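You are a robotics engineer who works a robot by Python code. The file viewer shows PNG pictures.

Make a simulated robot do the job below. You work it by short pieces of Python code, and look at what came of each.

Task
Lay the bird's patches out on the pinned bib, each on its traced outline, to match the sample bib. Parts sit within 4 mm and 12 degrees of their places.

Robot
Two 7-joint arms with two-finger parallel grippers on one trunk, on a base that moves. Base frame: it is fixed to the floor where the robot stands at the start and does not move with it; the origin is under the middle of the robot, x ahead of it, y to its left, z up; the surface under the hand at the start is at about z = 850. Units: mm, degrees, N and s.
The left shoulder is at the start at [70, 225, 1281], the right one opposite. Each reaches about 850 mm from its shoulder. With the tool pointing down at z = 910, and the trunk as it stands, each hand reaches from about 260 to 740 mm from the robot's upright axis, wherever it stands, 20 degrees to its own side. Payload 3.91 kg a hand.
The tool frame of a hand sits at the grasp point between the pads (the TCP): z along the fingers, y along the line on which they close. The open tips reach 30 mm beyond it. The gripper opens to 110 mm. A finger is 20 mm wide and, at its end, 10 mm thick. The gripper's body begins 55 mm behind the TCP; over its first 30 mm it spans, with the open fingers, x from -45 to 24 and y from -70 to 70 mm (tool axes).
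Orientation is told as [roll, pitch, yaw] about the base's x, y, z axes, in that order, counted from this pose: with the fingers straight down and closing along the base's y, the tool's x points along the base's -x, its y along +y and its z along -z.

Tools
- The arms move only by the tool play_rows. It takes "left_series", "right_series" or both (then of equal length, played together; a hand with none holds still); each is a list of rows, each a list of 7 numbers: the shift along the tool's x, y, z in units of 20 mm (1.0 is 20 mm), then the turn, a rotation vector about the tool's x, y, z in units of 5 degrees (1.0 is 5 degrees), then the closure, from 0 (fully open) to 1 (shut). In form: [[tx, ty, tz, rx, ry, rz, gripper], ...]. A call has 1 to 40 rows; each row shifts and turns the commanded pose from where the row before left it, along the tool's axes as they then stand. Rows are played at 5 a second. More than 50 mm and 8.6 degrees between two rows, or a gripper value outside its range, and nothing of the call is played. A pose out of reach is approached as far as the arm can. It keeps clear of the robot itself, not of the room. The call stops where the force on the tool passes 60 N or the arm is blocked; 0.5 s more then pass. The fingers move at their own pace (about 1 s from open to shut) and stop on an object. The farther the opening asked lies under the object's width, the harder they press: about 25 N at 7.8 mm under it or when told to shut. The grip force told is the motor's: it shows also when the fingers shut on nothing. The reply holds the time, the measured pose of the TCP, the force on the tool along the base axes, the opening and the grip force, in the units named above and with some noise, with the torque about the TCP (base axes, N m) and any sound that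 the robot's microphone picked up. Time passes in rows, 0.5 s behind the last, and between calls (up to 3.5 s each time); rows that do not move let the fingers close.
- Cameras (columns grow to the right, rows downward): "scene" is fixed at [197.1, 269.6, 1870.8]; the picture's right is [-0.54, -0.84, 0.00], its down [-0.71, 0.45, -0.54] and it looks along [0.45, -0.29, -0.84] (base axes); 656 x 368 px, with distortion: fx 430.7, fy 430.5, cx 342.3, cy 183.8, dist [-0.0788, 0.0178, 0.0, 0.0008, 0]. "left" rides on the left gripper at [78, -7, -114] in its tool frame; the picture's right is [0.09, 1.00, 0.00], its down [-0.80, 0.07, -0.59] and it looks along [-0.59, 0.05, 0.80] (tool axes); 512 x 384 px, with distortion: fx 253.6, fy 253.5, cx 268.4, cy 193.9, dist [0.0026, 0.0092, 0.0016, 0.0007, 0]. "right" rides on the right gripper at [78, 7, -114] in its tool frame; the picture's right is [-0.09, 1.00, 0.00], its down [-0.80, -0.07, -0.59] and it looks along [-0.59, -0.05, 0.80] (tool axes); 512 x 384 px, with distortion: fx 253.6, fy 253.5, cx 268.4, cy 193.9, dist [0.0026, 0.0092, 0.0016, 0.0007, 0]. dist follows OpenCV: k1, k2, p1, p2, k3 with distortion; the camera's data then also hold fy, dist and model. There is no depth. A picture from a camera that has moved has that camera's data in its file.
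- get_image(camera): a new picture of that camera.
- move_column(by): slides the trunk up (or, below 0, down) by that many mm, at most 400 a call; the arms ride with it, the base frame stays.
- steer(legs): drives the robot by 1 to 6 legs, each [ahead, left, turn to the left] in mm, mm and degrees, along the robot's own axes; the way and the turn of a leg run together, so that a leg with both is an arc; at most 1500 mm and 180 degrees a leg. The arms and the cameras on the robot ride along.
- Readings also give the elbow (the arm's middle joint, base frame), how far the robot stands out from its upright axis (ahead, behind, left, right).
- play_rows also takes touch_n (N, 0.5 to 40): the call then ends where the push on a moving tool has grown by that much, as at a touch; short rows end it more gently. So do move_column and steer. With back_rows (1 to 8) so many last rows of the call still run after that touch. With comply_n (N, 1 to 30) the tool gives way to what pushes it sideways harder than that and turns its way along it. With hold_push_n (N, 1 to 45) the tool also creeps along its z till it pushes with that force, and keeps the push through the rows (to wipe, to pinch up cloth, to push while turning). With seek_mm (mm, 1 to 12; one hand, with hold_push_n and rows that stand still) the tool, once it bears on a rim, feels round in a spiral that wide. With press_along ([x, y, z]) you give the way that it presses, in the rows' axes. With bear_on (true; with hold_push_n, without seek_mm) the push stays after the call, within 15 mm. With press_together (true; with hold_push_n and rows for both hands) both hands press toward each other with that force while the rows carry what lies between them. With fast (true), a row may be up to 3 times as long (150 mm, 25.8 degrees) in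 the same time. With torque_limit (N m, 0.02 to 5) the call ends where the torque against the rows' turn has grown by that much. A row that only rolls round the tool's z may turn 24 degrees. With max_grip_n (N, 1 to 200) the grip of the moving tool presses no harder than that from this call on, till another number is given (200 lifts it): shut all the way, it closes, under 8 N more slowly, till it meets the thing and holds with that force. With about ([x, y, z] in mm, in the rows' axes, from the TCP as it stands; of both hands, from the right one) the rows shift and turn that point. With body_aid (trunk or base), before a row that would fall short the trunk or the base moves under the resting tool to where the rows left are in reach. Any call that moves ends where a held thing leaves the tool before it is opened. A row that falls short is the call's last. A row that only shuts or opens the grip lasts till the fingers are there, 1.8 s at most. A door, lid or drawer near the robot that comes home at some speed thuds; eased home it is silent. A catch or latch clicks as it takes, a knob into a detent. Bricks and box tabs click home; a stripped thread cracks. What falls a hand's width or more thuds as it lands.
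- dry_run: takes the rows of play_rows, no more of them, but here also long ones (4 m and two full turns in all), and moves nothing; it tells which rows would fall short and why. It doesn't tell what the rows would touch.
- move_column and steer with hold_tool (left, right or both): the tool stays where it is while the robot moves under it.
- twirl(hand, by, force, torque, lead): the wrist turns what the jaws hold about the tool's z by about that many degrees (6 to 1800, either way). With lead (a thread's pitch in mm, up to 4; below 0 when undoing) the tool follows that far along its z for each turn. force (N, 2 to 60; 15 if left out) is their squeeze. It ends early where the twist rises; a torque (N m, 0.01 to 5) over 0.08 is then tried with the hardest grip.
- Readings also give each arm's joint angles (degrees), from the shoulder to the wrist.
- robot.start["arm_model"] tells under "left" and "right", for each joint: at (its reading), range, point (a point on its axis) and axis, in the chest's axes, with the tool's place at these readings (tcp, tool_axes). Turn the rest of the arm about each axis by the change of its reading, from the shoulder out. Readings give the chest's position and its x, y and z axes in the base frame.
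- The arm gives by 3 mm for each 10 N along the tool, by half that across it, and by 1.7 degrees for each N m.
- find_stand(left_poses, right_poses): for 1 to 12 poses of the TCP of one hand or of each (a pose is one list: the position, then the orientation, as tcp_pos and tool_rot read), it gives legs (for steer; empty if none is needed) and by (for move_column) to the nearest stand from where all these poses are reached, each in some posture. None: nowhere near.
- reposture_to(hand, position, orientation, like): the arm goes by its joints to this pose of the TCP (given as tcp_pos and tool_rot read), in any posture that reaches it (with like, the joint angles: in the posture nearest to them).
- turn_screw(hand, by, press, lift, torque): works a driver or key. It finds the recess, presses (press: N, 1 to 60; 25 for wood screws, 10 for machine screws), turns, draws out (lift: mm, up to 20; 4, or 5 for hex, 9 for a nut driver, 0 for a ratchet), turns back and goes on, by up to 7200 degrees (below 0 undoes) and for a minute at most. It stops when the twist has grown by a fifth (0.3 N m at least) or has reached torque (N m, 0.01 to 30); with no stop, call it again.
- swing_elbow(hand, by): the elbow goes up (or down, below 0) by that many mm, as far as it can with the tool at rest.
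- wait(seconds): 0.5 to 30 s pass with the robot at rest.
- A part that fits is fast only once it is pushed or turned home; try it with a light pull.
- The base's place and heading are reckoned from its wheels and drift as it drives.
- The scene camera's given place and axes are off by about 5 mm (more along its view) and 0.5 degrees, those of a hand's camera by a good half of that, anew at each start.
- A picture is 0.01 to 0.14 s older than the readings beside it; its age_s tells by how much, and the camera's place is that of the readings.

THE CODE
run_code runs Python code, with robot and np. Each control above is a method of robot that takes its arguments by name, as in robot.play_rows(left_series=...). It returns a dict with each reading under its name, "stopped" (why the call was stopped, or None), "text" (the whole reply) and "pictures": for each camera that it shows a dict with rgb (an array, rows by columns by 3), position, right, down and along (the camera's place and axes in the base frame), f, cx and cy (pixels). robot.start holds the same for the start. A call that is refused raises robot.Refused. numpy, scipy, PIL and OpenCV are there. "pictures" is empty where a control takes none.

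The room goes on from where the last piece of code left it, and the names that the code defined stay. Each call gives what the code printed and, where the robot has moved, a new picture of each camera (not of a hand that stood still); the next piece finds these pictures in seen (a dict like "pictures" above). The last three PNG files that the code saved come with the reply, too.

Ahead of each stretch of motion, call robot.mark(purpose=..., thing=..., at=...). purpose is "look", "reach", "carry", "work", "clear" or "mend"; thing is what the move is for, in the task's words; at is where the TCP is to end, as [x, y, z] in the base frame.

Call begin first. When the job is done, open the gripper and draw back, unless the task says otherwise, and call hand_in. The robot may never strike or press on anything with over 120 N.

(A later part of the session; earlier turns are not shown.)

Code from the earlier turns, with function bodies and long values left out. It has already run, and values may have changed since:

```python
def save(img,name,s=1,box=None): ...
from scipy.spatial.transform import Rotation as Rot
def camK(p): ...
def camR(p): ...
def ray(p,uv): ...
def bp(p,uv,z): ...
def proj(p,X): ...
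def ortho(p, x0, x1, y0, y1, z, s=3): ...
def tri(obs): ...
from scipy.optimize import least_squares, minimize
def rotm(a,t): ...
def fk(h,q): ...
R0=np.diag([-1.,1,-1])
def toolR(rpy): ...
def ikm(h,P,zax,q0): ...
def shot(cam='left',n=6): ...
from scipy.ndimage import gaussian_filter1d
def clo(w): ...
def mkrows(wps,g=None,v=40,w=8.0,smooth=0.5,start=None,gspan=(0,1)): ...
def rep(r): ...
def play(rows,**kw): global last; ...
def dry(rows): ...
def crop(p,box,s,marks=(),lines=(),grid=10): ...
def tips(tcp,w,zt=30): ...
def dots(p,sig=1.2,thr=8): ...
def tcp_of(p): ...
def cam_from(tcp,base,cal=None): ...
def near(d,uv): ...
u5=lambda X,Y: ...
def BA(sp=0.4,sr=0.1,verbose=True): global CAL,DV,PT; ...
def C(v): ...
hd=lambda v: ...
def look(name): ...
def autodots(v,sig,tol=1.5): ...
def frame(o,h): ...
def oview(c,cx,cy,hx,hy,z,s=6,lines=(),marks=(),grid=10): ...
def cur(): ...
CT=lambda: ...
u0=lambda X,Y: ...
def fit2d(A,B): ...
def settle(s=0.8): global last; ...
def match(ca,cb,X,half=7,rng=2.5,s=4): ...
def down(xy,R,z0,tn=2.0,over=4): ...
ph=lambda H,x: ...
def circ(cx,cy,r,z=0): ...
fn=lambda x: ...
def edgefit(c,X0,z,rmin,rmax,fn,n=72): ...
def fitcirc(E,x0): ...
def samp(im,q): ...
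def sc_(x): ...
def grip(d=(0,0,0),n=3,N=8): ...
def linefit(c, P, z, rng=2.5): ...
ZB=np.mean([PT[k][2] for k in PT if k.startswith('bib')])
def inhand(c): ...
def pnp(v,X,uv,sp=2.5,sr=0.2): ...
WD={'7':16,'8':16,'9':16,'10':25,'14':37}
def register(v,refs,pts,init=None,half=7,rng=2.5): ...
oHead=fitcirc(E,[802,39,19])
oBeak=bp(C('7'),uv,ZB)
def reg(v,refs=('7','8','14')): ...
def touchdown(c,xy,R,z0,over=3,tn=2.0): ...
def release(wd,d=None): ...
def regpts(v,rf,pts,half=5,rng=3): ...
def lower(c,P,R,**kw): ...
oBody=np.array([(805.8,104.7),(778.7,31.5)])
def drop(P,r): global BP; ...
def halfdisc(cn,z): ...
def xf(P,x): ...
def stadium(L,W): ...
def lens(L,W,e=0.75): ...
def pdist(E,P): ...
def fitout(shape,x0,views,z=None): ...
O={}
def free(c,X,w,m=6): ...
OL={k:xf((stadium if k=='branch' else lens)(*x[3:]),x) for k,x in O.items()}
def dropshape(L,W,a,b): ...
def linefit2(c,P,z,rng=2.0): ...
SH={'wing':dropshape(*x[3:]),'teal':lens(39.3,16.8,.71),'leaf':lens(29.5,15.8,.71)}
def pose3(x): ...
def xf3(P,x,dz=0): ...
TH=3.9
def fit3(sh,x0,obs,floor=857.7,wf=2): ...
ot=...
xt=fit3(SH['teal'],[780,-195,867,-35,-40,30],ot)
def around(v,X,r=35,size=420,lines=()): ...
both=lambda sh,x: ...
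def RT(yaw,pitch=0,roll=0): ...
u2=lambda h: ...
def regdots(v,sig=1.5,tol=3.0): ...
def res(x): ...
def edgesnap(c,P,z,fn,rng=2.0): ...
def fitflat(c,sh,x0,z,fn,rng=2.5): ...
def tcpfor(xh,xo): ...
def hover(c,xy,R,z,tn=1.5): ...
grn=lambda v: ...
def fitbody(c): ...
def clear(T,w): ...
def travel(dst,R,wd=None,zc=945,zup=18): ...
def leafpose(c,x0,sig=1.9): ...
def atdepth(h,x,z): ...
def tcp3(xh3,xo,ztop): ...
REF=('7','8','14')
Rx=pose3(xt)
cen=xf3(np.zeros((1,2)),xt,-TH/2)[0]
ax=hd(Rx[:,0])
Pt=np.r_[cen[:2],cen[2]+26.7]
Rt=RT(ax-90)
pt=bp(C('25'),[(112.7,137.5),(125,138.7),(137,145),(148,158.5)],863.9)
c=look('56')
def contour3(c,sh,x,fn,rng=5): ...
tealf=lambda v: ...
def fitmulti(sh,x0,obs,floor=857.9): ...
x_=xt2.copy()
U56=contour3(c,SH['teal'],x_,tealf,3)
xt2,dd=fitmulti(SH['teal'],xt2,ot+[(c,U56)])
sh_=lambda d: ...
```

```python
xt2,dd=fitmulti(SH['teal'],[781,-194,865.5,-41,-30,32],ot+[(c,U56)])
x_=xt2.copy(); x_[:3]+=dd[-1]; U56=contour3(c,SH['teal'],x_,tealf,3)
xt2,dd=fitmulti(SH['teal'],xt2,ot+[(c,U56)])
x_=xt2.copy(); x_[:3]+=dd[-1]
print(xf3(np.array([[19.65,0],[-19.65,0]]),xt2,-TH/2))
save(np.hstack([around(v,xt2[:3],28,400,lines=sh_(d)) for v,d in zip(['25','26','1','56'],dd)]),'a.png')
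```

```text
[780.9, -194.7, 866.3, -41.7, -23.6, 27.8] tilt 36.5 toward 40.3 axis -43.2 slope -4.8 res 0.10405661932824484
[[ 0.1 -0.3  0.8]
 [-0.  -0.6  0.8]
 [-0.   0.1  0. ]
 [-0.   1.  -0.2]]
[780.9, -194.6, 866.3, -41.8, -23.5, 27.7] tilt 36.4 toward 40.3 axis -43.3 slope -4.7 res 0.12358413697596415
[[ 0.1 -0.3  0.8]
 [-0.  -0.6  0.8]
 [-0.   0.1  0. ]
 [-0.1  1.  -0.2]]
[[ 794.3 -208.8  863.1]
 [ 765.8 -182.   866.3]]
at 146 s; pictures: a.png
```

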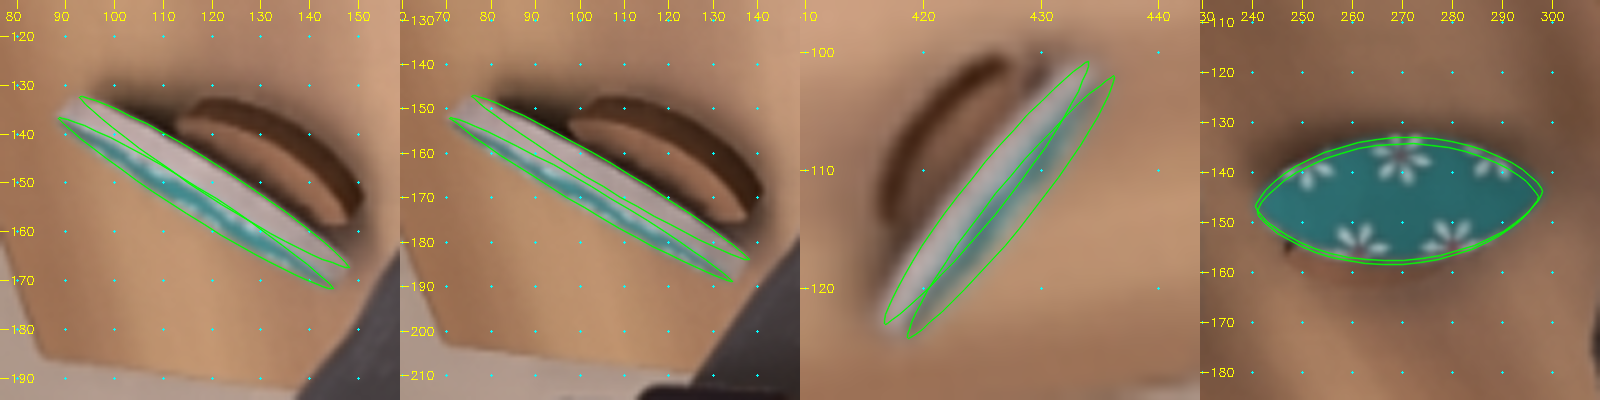

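```python
Rt=RT(-133.3,0,-4.7); cen=xf3(np.zeros((1,2)),x_,-TH/2)[0]; print(Rt[:,1].round(3),pose3(x_)[:,0].round(3),Rt[:,1]@pose3(x_)[:,0])
Pt=cen-Rt[:,2]*26.7; print(Pt,[t[:,2] for t in tips((Pt,Rt),51)])
play(mkrows([(Pt+[0,0,9],Rt,4),(Pt+[0,0,3],Rt,3),(Pt,Rt,1.2)],start=c['T'],smooth=0.01),touch_n=2.0)
c=look('57')
def tealpose(c,x0,sp=2.0,sr=1.0,rng=5):
    x=x0.copy()
    for it in range(3):
        U=contour3(c,SH['teal'],x,tealf,rng if it==0 else 2.5)
        s=least_squares(lambda x:np.r_[pdist(U,proj(c,xf3(SH['teal'],x)))/0.4,(x-x0)/np.r_[[sp]*3,np.ones(3)*sr]],x,loss='soft_l1'); x=s.x
    n=pose3(x)[:,2]; print(len(U),x,'tilt',round(np.degrees(np.arccos(n[2])),1),round(hd(n),1),'res',round(np.median(np.abs(s.fun))*.4,2)); return x
x57=tealpose(c,x_); t,R=c['T']
print('tips in tool',(xf3(np.array([[19.65,0],[-19.65,0]]),x57,-TH/2)-t)@R)
save(around('57',x57[:3],40,800,lines=both(SH['teal'],x57)+tips(c['T'],51.5)),'a.png')
```

```text
[ 0.7 -0.7 -0.1] [ 0.7 -0.7 -0.1] 0.9999999522295134
[ 781.6 -195.9  891.1] [array([863.3, 864.1, 864.1, 863.3]), array([859.1, 858.3, 858.3, 859.1])]
t 148.3 stop None pos [780.6, -196.4, 892.9] rot [-4.5, 0.1, -133.3] F [-0.1, 0.0, -1.1] w 50.4 gf 0.0 q [88.7, 37.9, -113.4, 68.1, -71.1, 9.0, 18.1]
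  >> left joints allow a turn about the tool's z of: [200.0, -160.0]
view 57 tcp [ 778.9 -195.8  892.1] [  -4.5    0.3 -133.3]
48 [ 778.9 -193.9  866.4  -41.9  -23.3   27.7] tilt 36.1 40.1 res 0.1
tips in tool [[  0.   20.4  27.4]
 [  0.1 -18.9  27.3]]
at 148 s; pictures: scene, left, a.png
```

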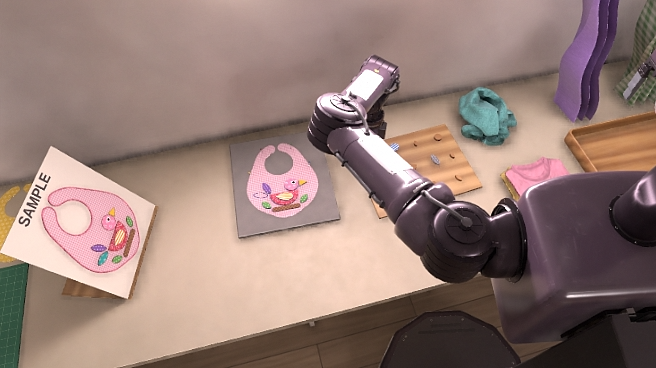

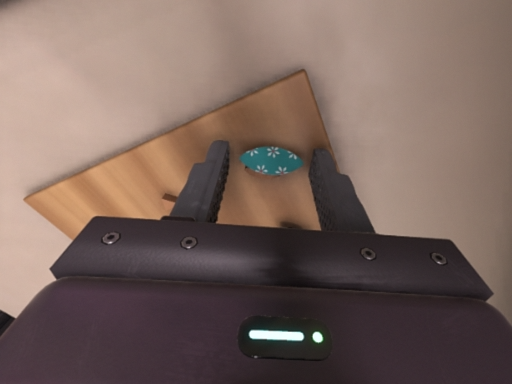

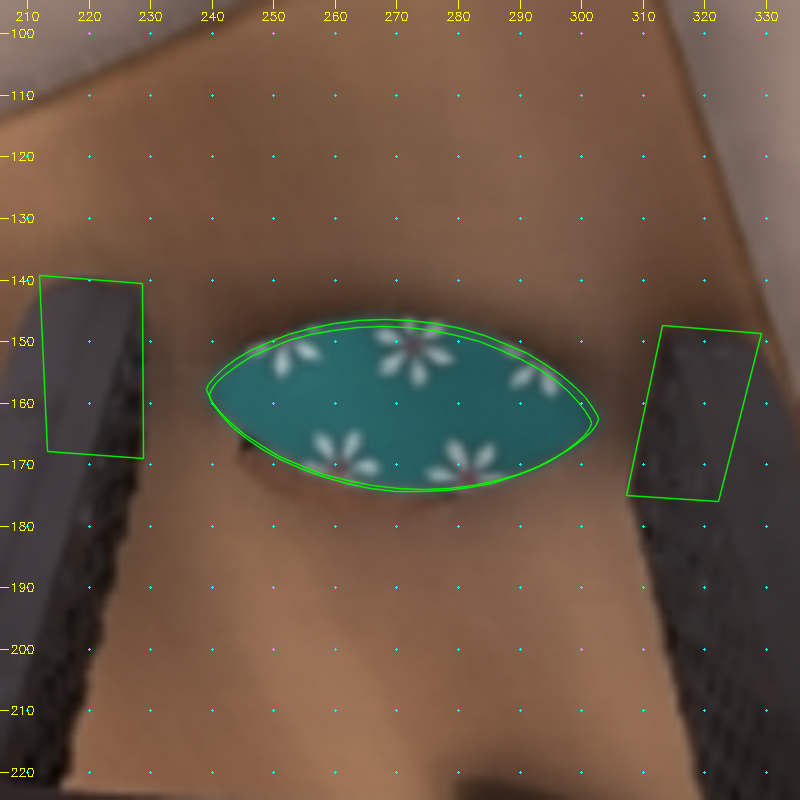

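```python
grip(R[:,1]*0.6+R[:,2]*0.7,n=6,N=7); c=look('58'); h=inhand(c)
def to_hand(x,T):
    H=T[1]@R0; p=H.T@(x[:3]-T[0]); M=H.T@pose3(x); n=M[:,2]; a=np.cross([0,0,1],n); a=a/np.linalg.norm(a)*np.arccos(n[2])
    Z=Rot.from_rotvec(a).as_matrix().T@M; return np.r_[p,hd(Z[:,0]),np.degrees(a[:2])]
x0=to_hand(x57,C('57')['T']); print(x0); x0[1]=0; x0[2]+=0.5
xh3=tealpose(h,x0,sp=0.7,sr=2)
save(around(h,xh3[:3],35,800,lines=both(SH['teal'],xh3)),'a.png')
```

```text
t 150.9 stop None pos [781.9, -196.4, 890.9] rot [-4.8, 0.0, -133.4] F [1.2, 1.0, 0.5] w 39.2 gf 6.3 q [88.5, 37.4, -113.5, 67.3, -71.3, 9.3, 17.8]
  >> left joints allow a turn about the tool's z of: [200.0, -160.0]
view 58 tcp [ 781.  -196.3  890.8] [  -4.7    0.4 -133.3]
[ -1.2   0.8 -25.8  89.9  -0.3 -36.1]
48 [ -1.3   0.1 -25.4  89.8  -0.5 -35.3] tilt 35.3 179.2 res 0.1
at 151 s; pictures: scene, left, a.png
```

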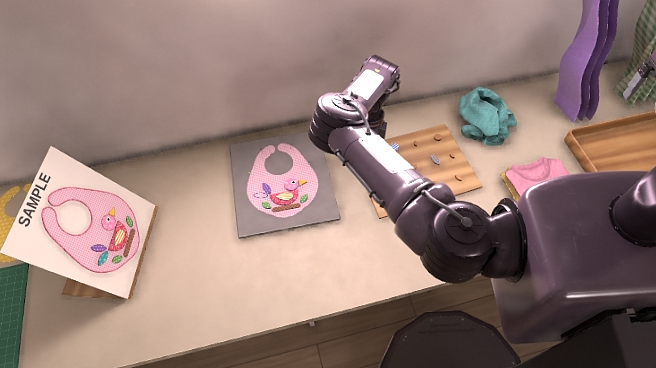

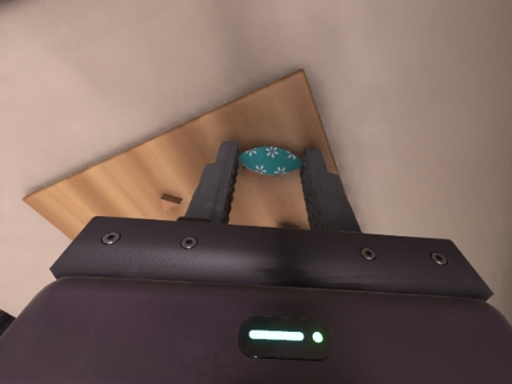

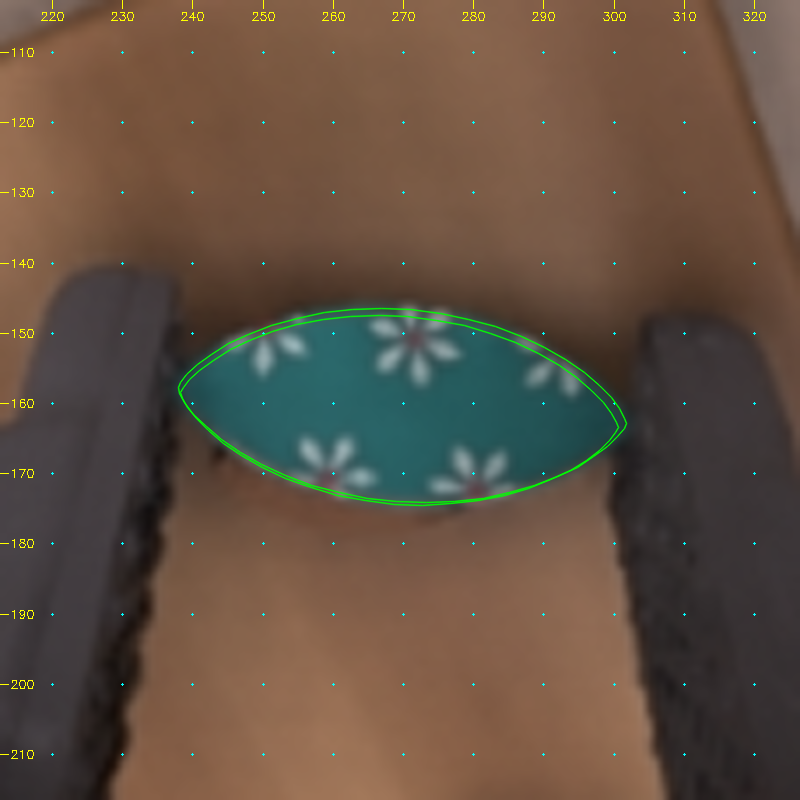

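```python
def tealplan(xh3,roll=-3):
    def landed(T):
        H=T[1]@R0; B=xf3(lens(39.3,16.8,.71),xh3,-TH)@H.T+T[0]; low=B[B[:,2].argmin()]; M=H@pose3(xh3); n=M[:,2]
        a=np.cross(n,[0,0,1]); Q=Rot.from_rotvec(a/np.linalg.norm(a)*np.arccos(n[2])).as_matrix()
        return low+Q@(B.mean(0)-low),hd(Q@M[:,0]),low
    _,a,_=landed((np.zeros(3),RT(0,0,roll))); R=RT(O['teal'][2]-a,0,roll); p,_,_=landed((np.zeros(3),R))
    return np.r_[O['teal'][:2],ZB]-p,R,landed
O['teal']=fitout(lens,O['teal'],['28','29','46','47','48']); OL['teal']=xf(lens(*O['teal'][3:]),O['teal'])
Pp,Rp,landed=tealplan(xh3); print(Pp,Rot.from_matrix(Rp@R0).as_euler('xyz',degrees=True),[t[:,2]-ZB for t in tips((Pp,Rp),40)],tips((Pp,Rp),40)[0])
rows=travel(Pp+[0,0,13],Rp); dry(rows)
robot.mark(purpose="carry",thing="teal tail feather patch",at=[float(v) for v in Pp])
play(rows); look('59'); drop(O['leafR'],22)
REF=('14','34','40','46'); c=reg('59',REF); h=inhand(c)
xh4=tealpose(h,xh3,sp=0.7,sr=3)
save(around(c,Pp-[0,0,25],55,900,lines=[o+[0,0,ZB] for o in (OL['teal'],OL['purple'],OL['leafL'])]),'a.png')
```

```text
240 [818.29, 125.93, 54.57, 39.38, 17.04, 0.72] 0.02
[817.2 128.7 896.1] [ -3.    0.  -36.2] [array([4.5, 5. , 5. , 4.5]), array([2.4, 1.9, 1.9, 2.4])] [[796.4 117.2 867.2]
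 [790.5 109.1 867.7]
 [806.7  97.3 867.7]
 [812.6 105.4 867.2]]
18 every row is in reach
t 155.1 stop None pos [819.0, 130.6, 906.1] rot [-3.1, -0.3, -36.1] F [0.2, 0.5, -0.3] w 39.2 gf 6.6 q [88.7, 74.8, -112.6, 61.7, -69.1, 13.9, 72.8]
  >> left joints allow a turn about the tool's z of: [250.0, -100.0]
view 59 tcp [819.  130.7 905.4] [ -3.2  -0.1 -36.1]
pnp 59 23 [0.33, -0.83, 0.3, -0.02, 0.07, 0.21] med px 0.09 tcp [819.3 129.9 905.7]
pnp 59 23 [0.31, -0.83, 0.27, -0.02, 0.06, 0.22] med px 0.07 tcp [819.3 129.9 905.6]
48 [ -1.1   0.4 -25.9  88.4  -8.3 -36.1] tilt 37.1 167.1 res 0.18
at 155 s; pictures: scene, left, a.png
```

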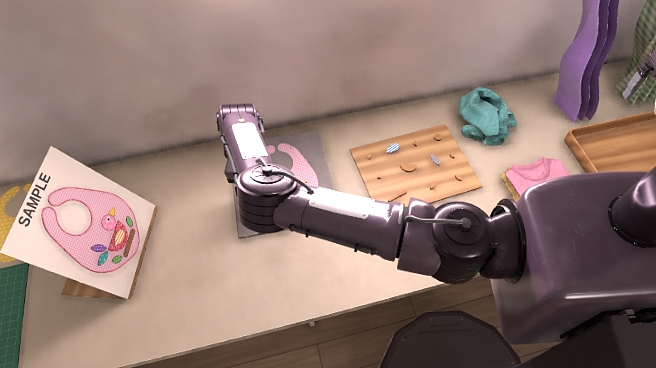

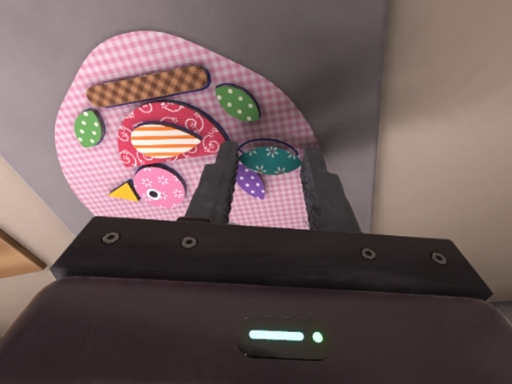

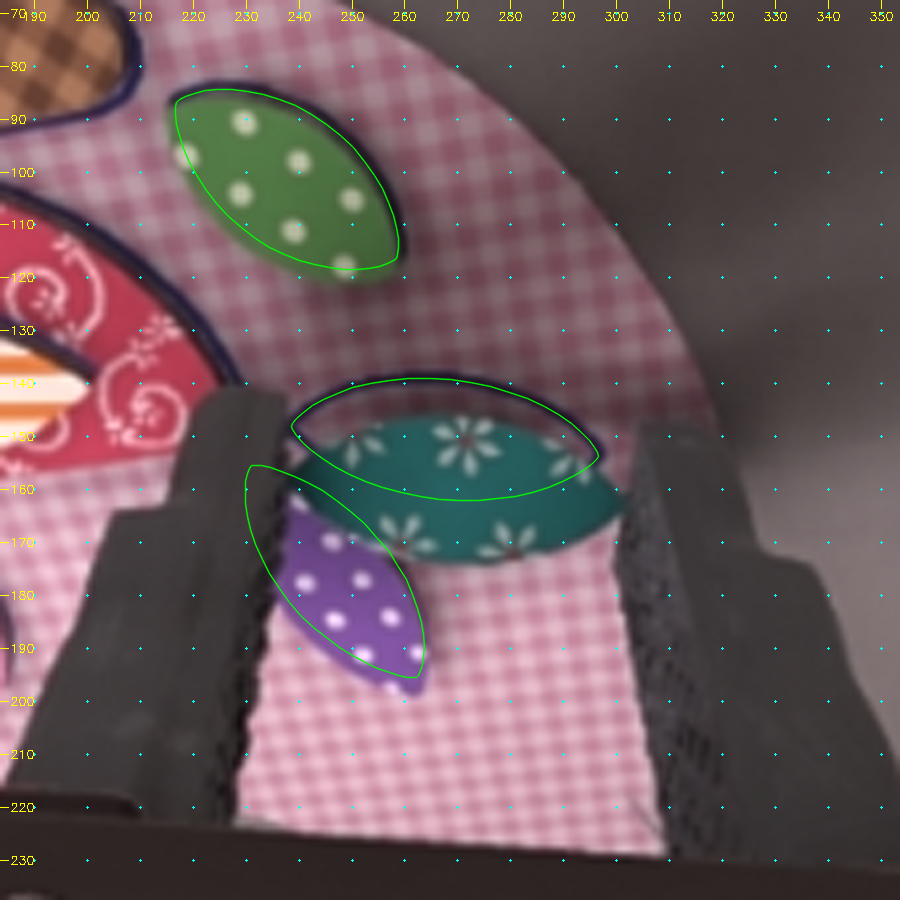

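```python
hover(c,Pp,Rp,896.6,2.0)
look('60'); c=reg('60',REF+('59',)); print(landed(c['T']),O['teal'],[t[:,2]-ZB for t in tips(c['T'],40)])
save(around(c,Pp-[0,0,25],45,800,lines=[o+[0,0,ZB] for o in (OL['teal'],OL['purple'],OL['leafL'])]),'a.png')
```

```text
t 157.1 stop None pos [816.3, 125.5, 898.1] rot [-3.1, -0.2, -36.1] F [-0.2, -0.2, 0.3] w 39.2 gf 5.9 q [87.4, 74.6, -112.4, 62.4, -67.8, 13.8, 73.8]
  >> left joints allow a turn about the tool's z of: [250.0, -100.0]
view 60 tcp [817.  125.6 897.6] [ -3.2  -0.1 -36.1]
pnp 60 37 [-0.26, 0.79, -0.19, 0.08, -0.03, 0.11] med px 0.05 tcp [816.8 126.4 897.4]
pnp 60 37 [-0.23, 0.8, -0.22, 0.07, 0.0, 0.11] med px 0.03 tcp [816.8 126.4 897.4]
(array([817.9, 123.5, 863.9]), np.float64(54.79873013170678), array([812.6, 130.4, 863.9])) [818.3 125.9  54.6  39.4  17.    0.7] [array([5.9, 6.4, 6.5, 5.9]), array([3.7, 3.1, 3.1, 3.7])]
at 157 s; pictures: scene, left, a.png
```

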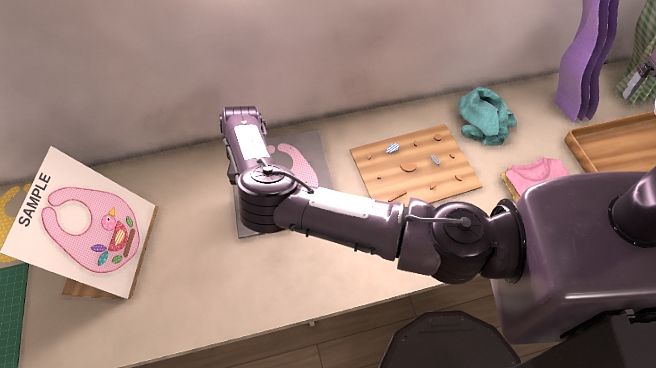

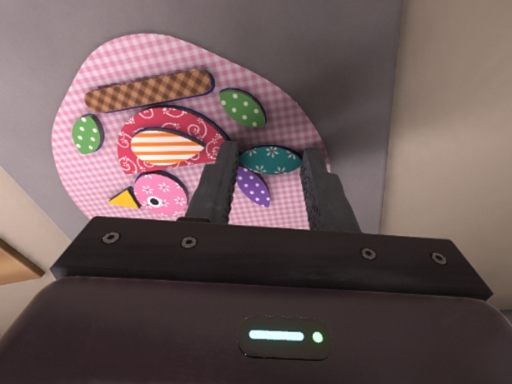

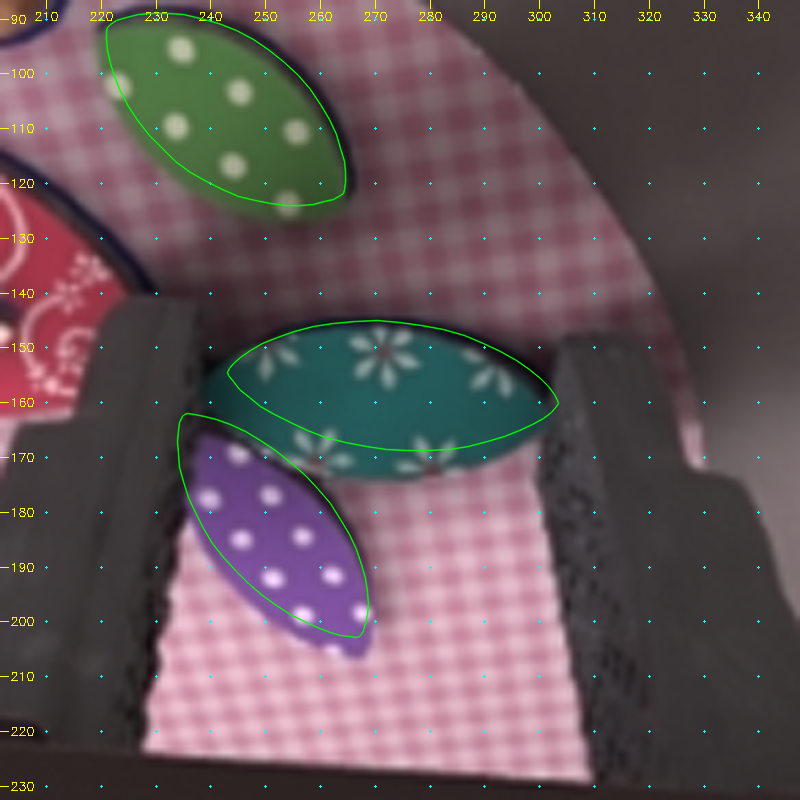

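```python
t,R=c['T']; d=R.T@np.array([0.4,2.2,-0.6])/20/2
play([[*map(float,d),0,0,0,1.0]]*2+[[0,0,0,0,0,0,1.0]])
look('61'); c=reg('61',REF+('59',)); print(landed(c['T']),O['teal'],[t[:,2]-ZB for t in tips(c['T'],40)])
print(match(inhand(C('58')),inhand(c),np.array([-2,0,-25.4]),6,3))
```

```text
t 157.9 stop None pos [816.9, 129.1, 897.6] rot [-3.1, -0.2, -36.1] F [0.3, 0.7, -0.6] w 39.2 gf 6.8 q [87.3, 74.6, -112.5, 61.8, -67.7, 14.0, 73.4]
  >> left joints allow a turn about the tool's z of: [250.0, -100.0]
view 61 tcp [817.  128.9 896.8] [ -3.1  -0.  -36.1]
pnp 61 37 [0.49, 0.45, 0.17, -0.02, -0.01, 0.14] med px 0.05 tcp [817.5 129.4 897. ]
pnp 61 37 [0.5, 0.44, 0.2, -0.01, -0.01, 0.14] med px 0.04 tcp [817.5 129.3 897. ]
(array([818.5, 126.5, 863.6]), np.float64(54.82341064280525), array([813.2, 133.4, 863.6])) [818.3 125.9  54.6  39.4  17.    0.7] [array([5.5, 6.1, 6.1, 5.5]), array([3.3, 2.8, 2.8, 3.3])]
(array([ -2. ,   0. , -25.4]), np.float32(0.9712172))
at 158 s; pictures: scene, left
```

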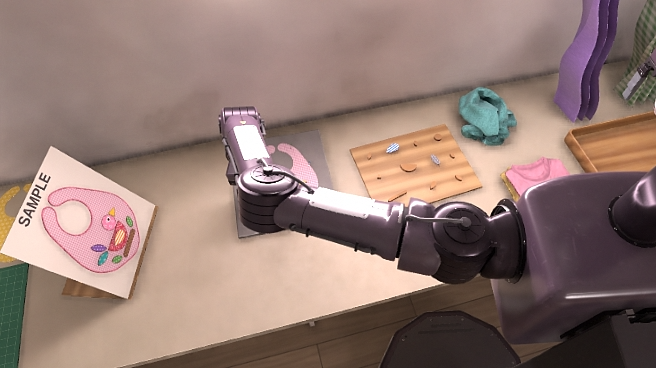

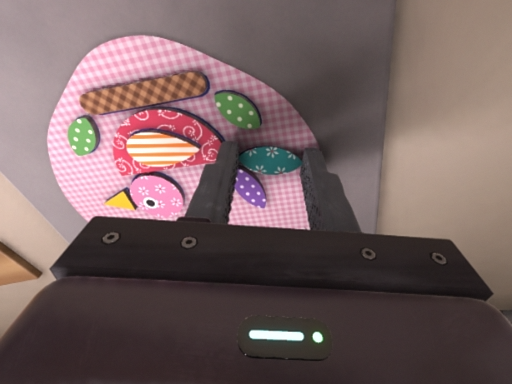

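```python
robot.mark(purpose="clear",thing="teal tail feather patch",at=[775,110,1000])
release(47)
look('62'); c=reg('62',REF+('59',))
print(fitflat(c,SH['teal'],O['teal'],ZB+3.9,tealf,4)-O['teal'][:3])
save(oview(c,805,110,50,55,ZB+3.9,8,lines=list(OL.values())),'a.png')
```

```text
t 158.9 stop None pos [816.8, 128.7, 897.1] rot [-3.3, -0.2, -36.3] F [-0.2, 0.6, -0.8] w 47.2 gf 0.1 q [87.2, 74.4, -112.5, 61.6, -67.7, 14.2, 73.0]
  >> left joints allow a turn about the tool's z of: [250.0, -100.0]
view 62 tcp [817.1 129.1 896.4] [ -3.3   0.  -36.4]
pnp 62 34 [0.37, -0.13, 0.11, 0.06, -0.01, 0.1] med px 0.05 tcp [817.5 128.9 896.5]
pnp 62 36 [0.38, -0.13, 0.12, 0.06, -0.0, 0.1] med px 0.04 tcp [817.5 128.9 896.5]
fit [818.8, 125.49, 55.52] 48 mean out 0.01 mad 0.11
[ 0.5 -0.4  1. ]
at 159 s; pictures: scene, left, a.png
```

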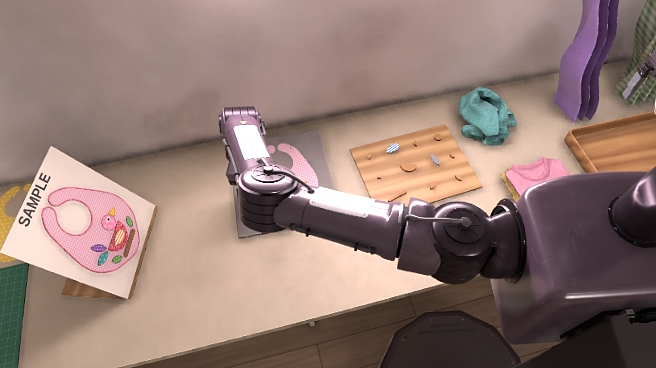

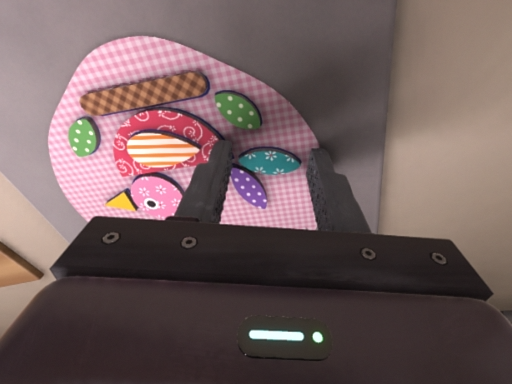

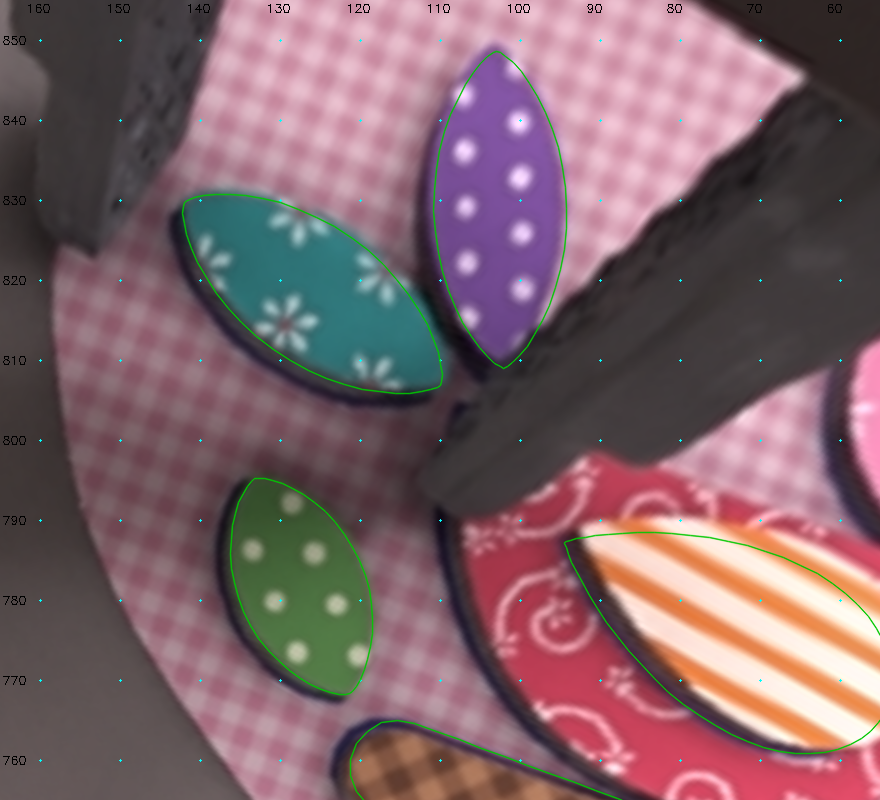

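```python
p,R=cur()
rows=mkrows([(p+[0,0,8],None,6),(p+[0,0,30],None,20),([780,100,1005],-36,32)],g=0.0,gspan=(0.5,1)); dry(rows)
play(rows); settle(0.8); look('63')
WD['63']=110
def free(c,X,w,m=6):
    q=proj(c,X); ok=(q[:,0]>m+6)&(q[:,0]<506-m)&(q[:,1]>m+6)&(q[:,1]<205+0.05*q[:,0]-m)
    if w>100: return ok&((q[:,1]<130)|(np.abs(q[:,0]-268)<72))
    hw=w*0.85+18+np.clip(q[:,1]-140,0,None)*(0.3+w*0.006)
    return ok&~((np.abs(q[:,0]-271)<hw+m)&(q[:,1]>130-m))
c=reg('63',('7','14','34','40'))
z=ZB+3.9
bsh=np.vstack([np.linspace(oBeak[i,:2],oBeak[j,:2],12)[:-1] for i,j in ((0,2),(2,1),(1,0))])-oBeak[:,:2].mean(0)
items={'beak':(bsh,np.r_[oBeak[:,:2].mean(0),0],z,lambda v:v[:,1]-v[:,2]),
 'body':(SH['body'],np.r_[oBody.mean(0),69.7],z,lambda v:v[:,0]-1.5*v[:,1]),
 'branch':(stadium(75.3,11.9),O['branch'],z,lambda v:v[:,0]-1.2*v[:,2]),
 'wing':(SH['wing'],O['wing'],z+3.9,lambda v:v[:,1]-0.6*v[:,2]),
 'purple':(SH['teal'],O['purple'],z,lambda v:v[:,2]-v[:,0]),'teal':(SH['teal'],O['teal'],z,tealf),
 'leafL':(SH['leaf'],O['leafL'],z,grn),'leafR':(SH['leaf'],O['leafR'],z,grn)}
for k,(sh,x0,zz,fn) in items.items(): print(k,fitflat(c,sh,x0,zz,fn)-x0[:3])
hh=fitcirc(edgefit(c,oHead,z,16,22,lambda im:im[...,0]-im[...,1]),oHead); print('head',hh-oHead)
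o=ortho(c,hh[0]-15,hh[0]+15.001,hh[1]-15,hh[1]+15.001,z,6); vv,uu=np.nonzero(o[...,0]<110); print('eye heading',hd([15-(vv.mean()+.5)/6,15-(uu.mean()+.5)/6]))
save(oview(c,790,70,70,80,z,7,lines=list(OL.values())+[oBeak,circ(*oHead),halfdisc(oBody,0)]),'a.png')
```

```text
7 every row is in reach
t 161.0 stop None pos [779.7, 99.9, 1005.4] rot [-0.2, -0.1, -35.8] F [0.3, 0.5, -1.1] w 109.8 gf 0.2 q [129.7, 84.2, -135.5, 84.1, -84.1, 4.4, 82.7]
  >> left joints allow a turn about the tool's z of: [250.0, -90.0]
t 161.8 stop None pos [780.0, 99.9, 1005.4] rot [-0.2, -0.1, -36.0] F [0.3, -0.3, 0.8] w 109.8 gf 0.0 q [129.6, 84.2, -135.4, 84.1, -84.1, 4.4, 82.6]
view 63 tcp [ 779.9  100.9 1005. ] [ -0.2  -0.1 -35.9]
pnp 63 161 [0.36, -0.61, -0.71, 0.12, -0.09, 0.12] med px 0.03 tcp [ 780.2  100.3 1004.3]
pnp 63 161 [0.37, -0.58, -0.7, 0.12, -0.08, 0.12] med px 0.03 tcp [ 780.2  100.4 1004.3]
fit [793.29, 12.21, 1.06] 33 mean out 0.11 mad 0.13
beak [-0.1 -0.9  1.1]
fit [791.48, 69.4, 69.91] 66 mean out 0.16 mad 0.24
body [-0.8  1.3  0.2]
fit [746.41, 85.64, 70.03] 60 mean out 0.07 mad 0.19
branch [-1.6  0.1  0.4]
fit [777.65, 74.78, 61.27] 60 mean out -0.14 mad 0.17
wing [ 1.1  0.4 -0.6]
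fit [828.6, 102.46, 4.66] 48 mean out 0.4 mad 0.41
purple [-0.2 -0.   3.4]
fit [818.58, 125.85, 55.77] 48 mean out 0.04 mad 0.16
teal [ 0.3 -0.1  1.2]
fit [781.59, 127.43, 23.94] 48 mean out 0.29 mad 0.29
leafL [-0.1  0.1  0.1]
fit [746.29, 32.86, -64.49] 48 mean out 0.21 mad 0.21
leafR [-0.1  0.8  0.3]
head [ 0.7 -0.4 -0. ]
eye heading -89.87560208456203
at 162 s; pictures: scene, left, a.png
```

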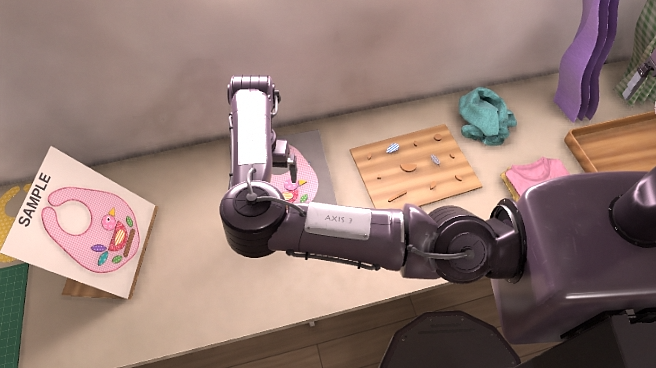

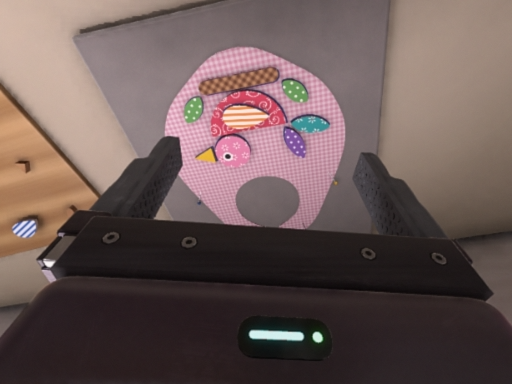

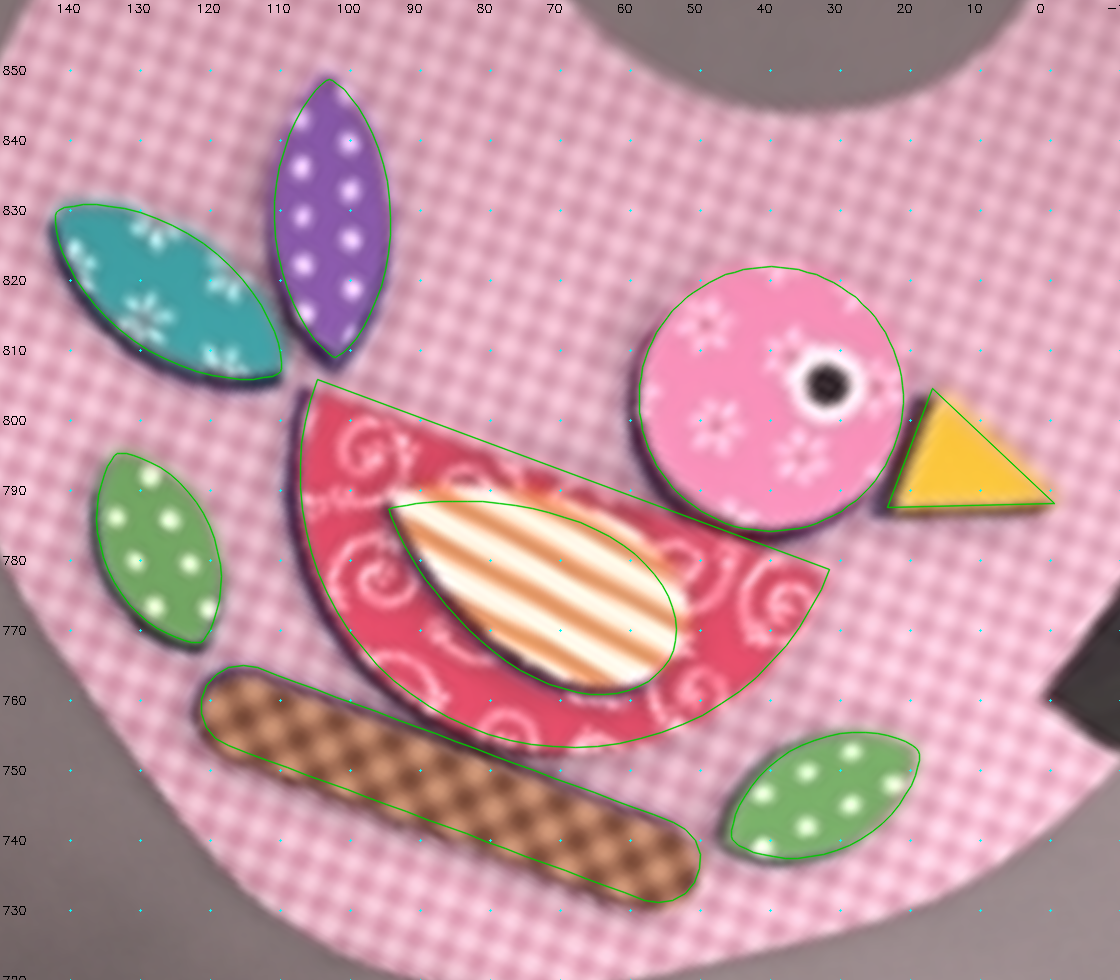

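```python
vv,uu=np.nonzero(o[...,0]<110); E=np.c_[15-(vv+.5)/6,15-(uu+.5)/6]; m=np.linalg.norm(E,axis=1)<14
print('dark pixels outside head',(~m).sum(),'of',len(m),'eye heading',hd(E[m].mean(0)),'sample -78')
```

```text
dark pixels outside head 60 of 761 eye heading -80.79678049990055 sample -78
at 162 s; pictures: none, as the robot has not moved
```

Request:
hand_in()

```text
Handed in.
```

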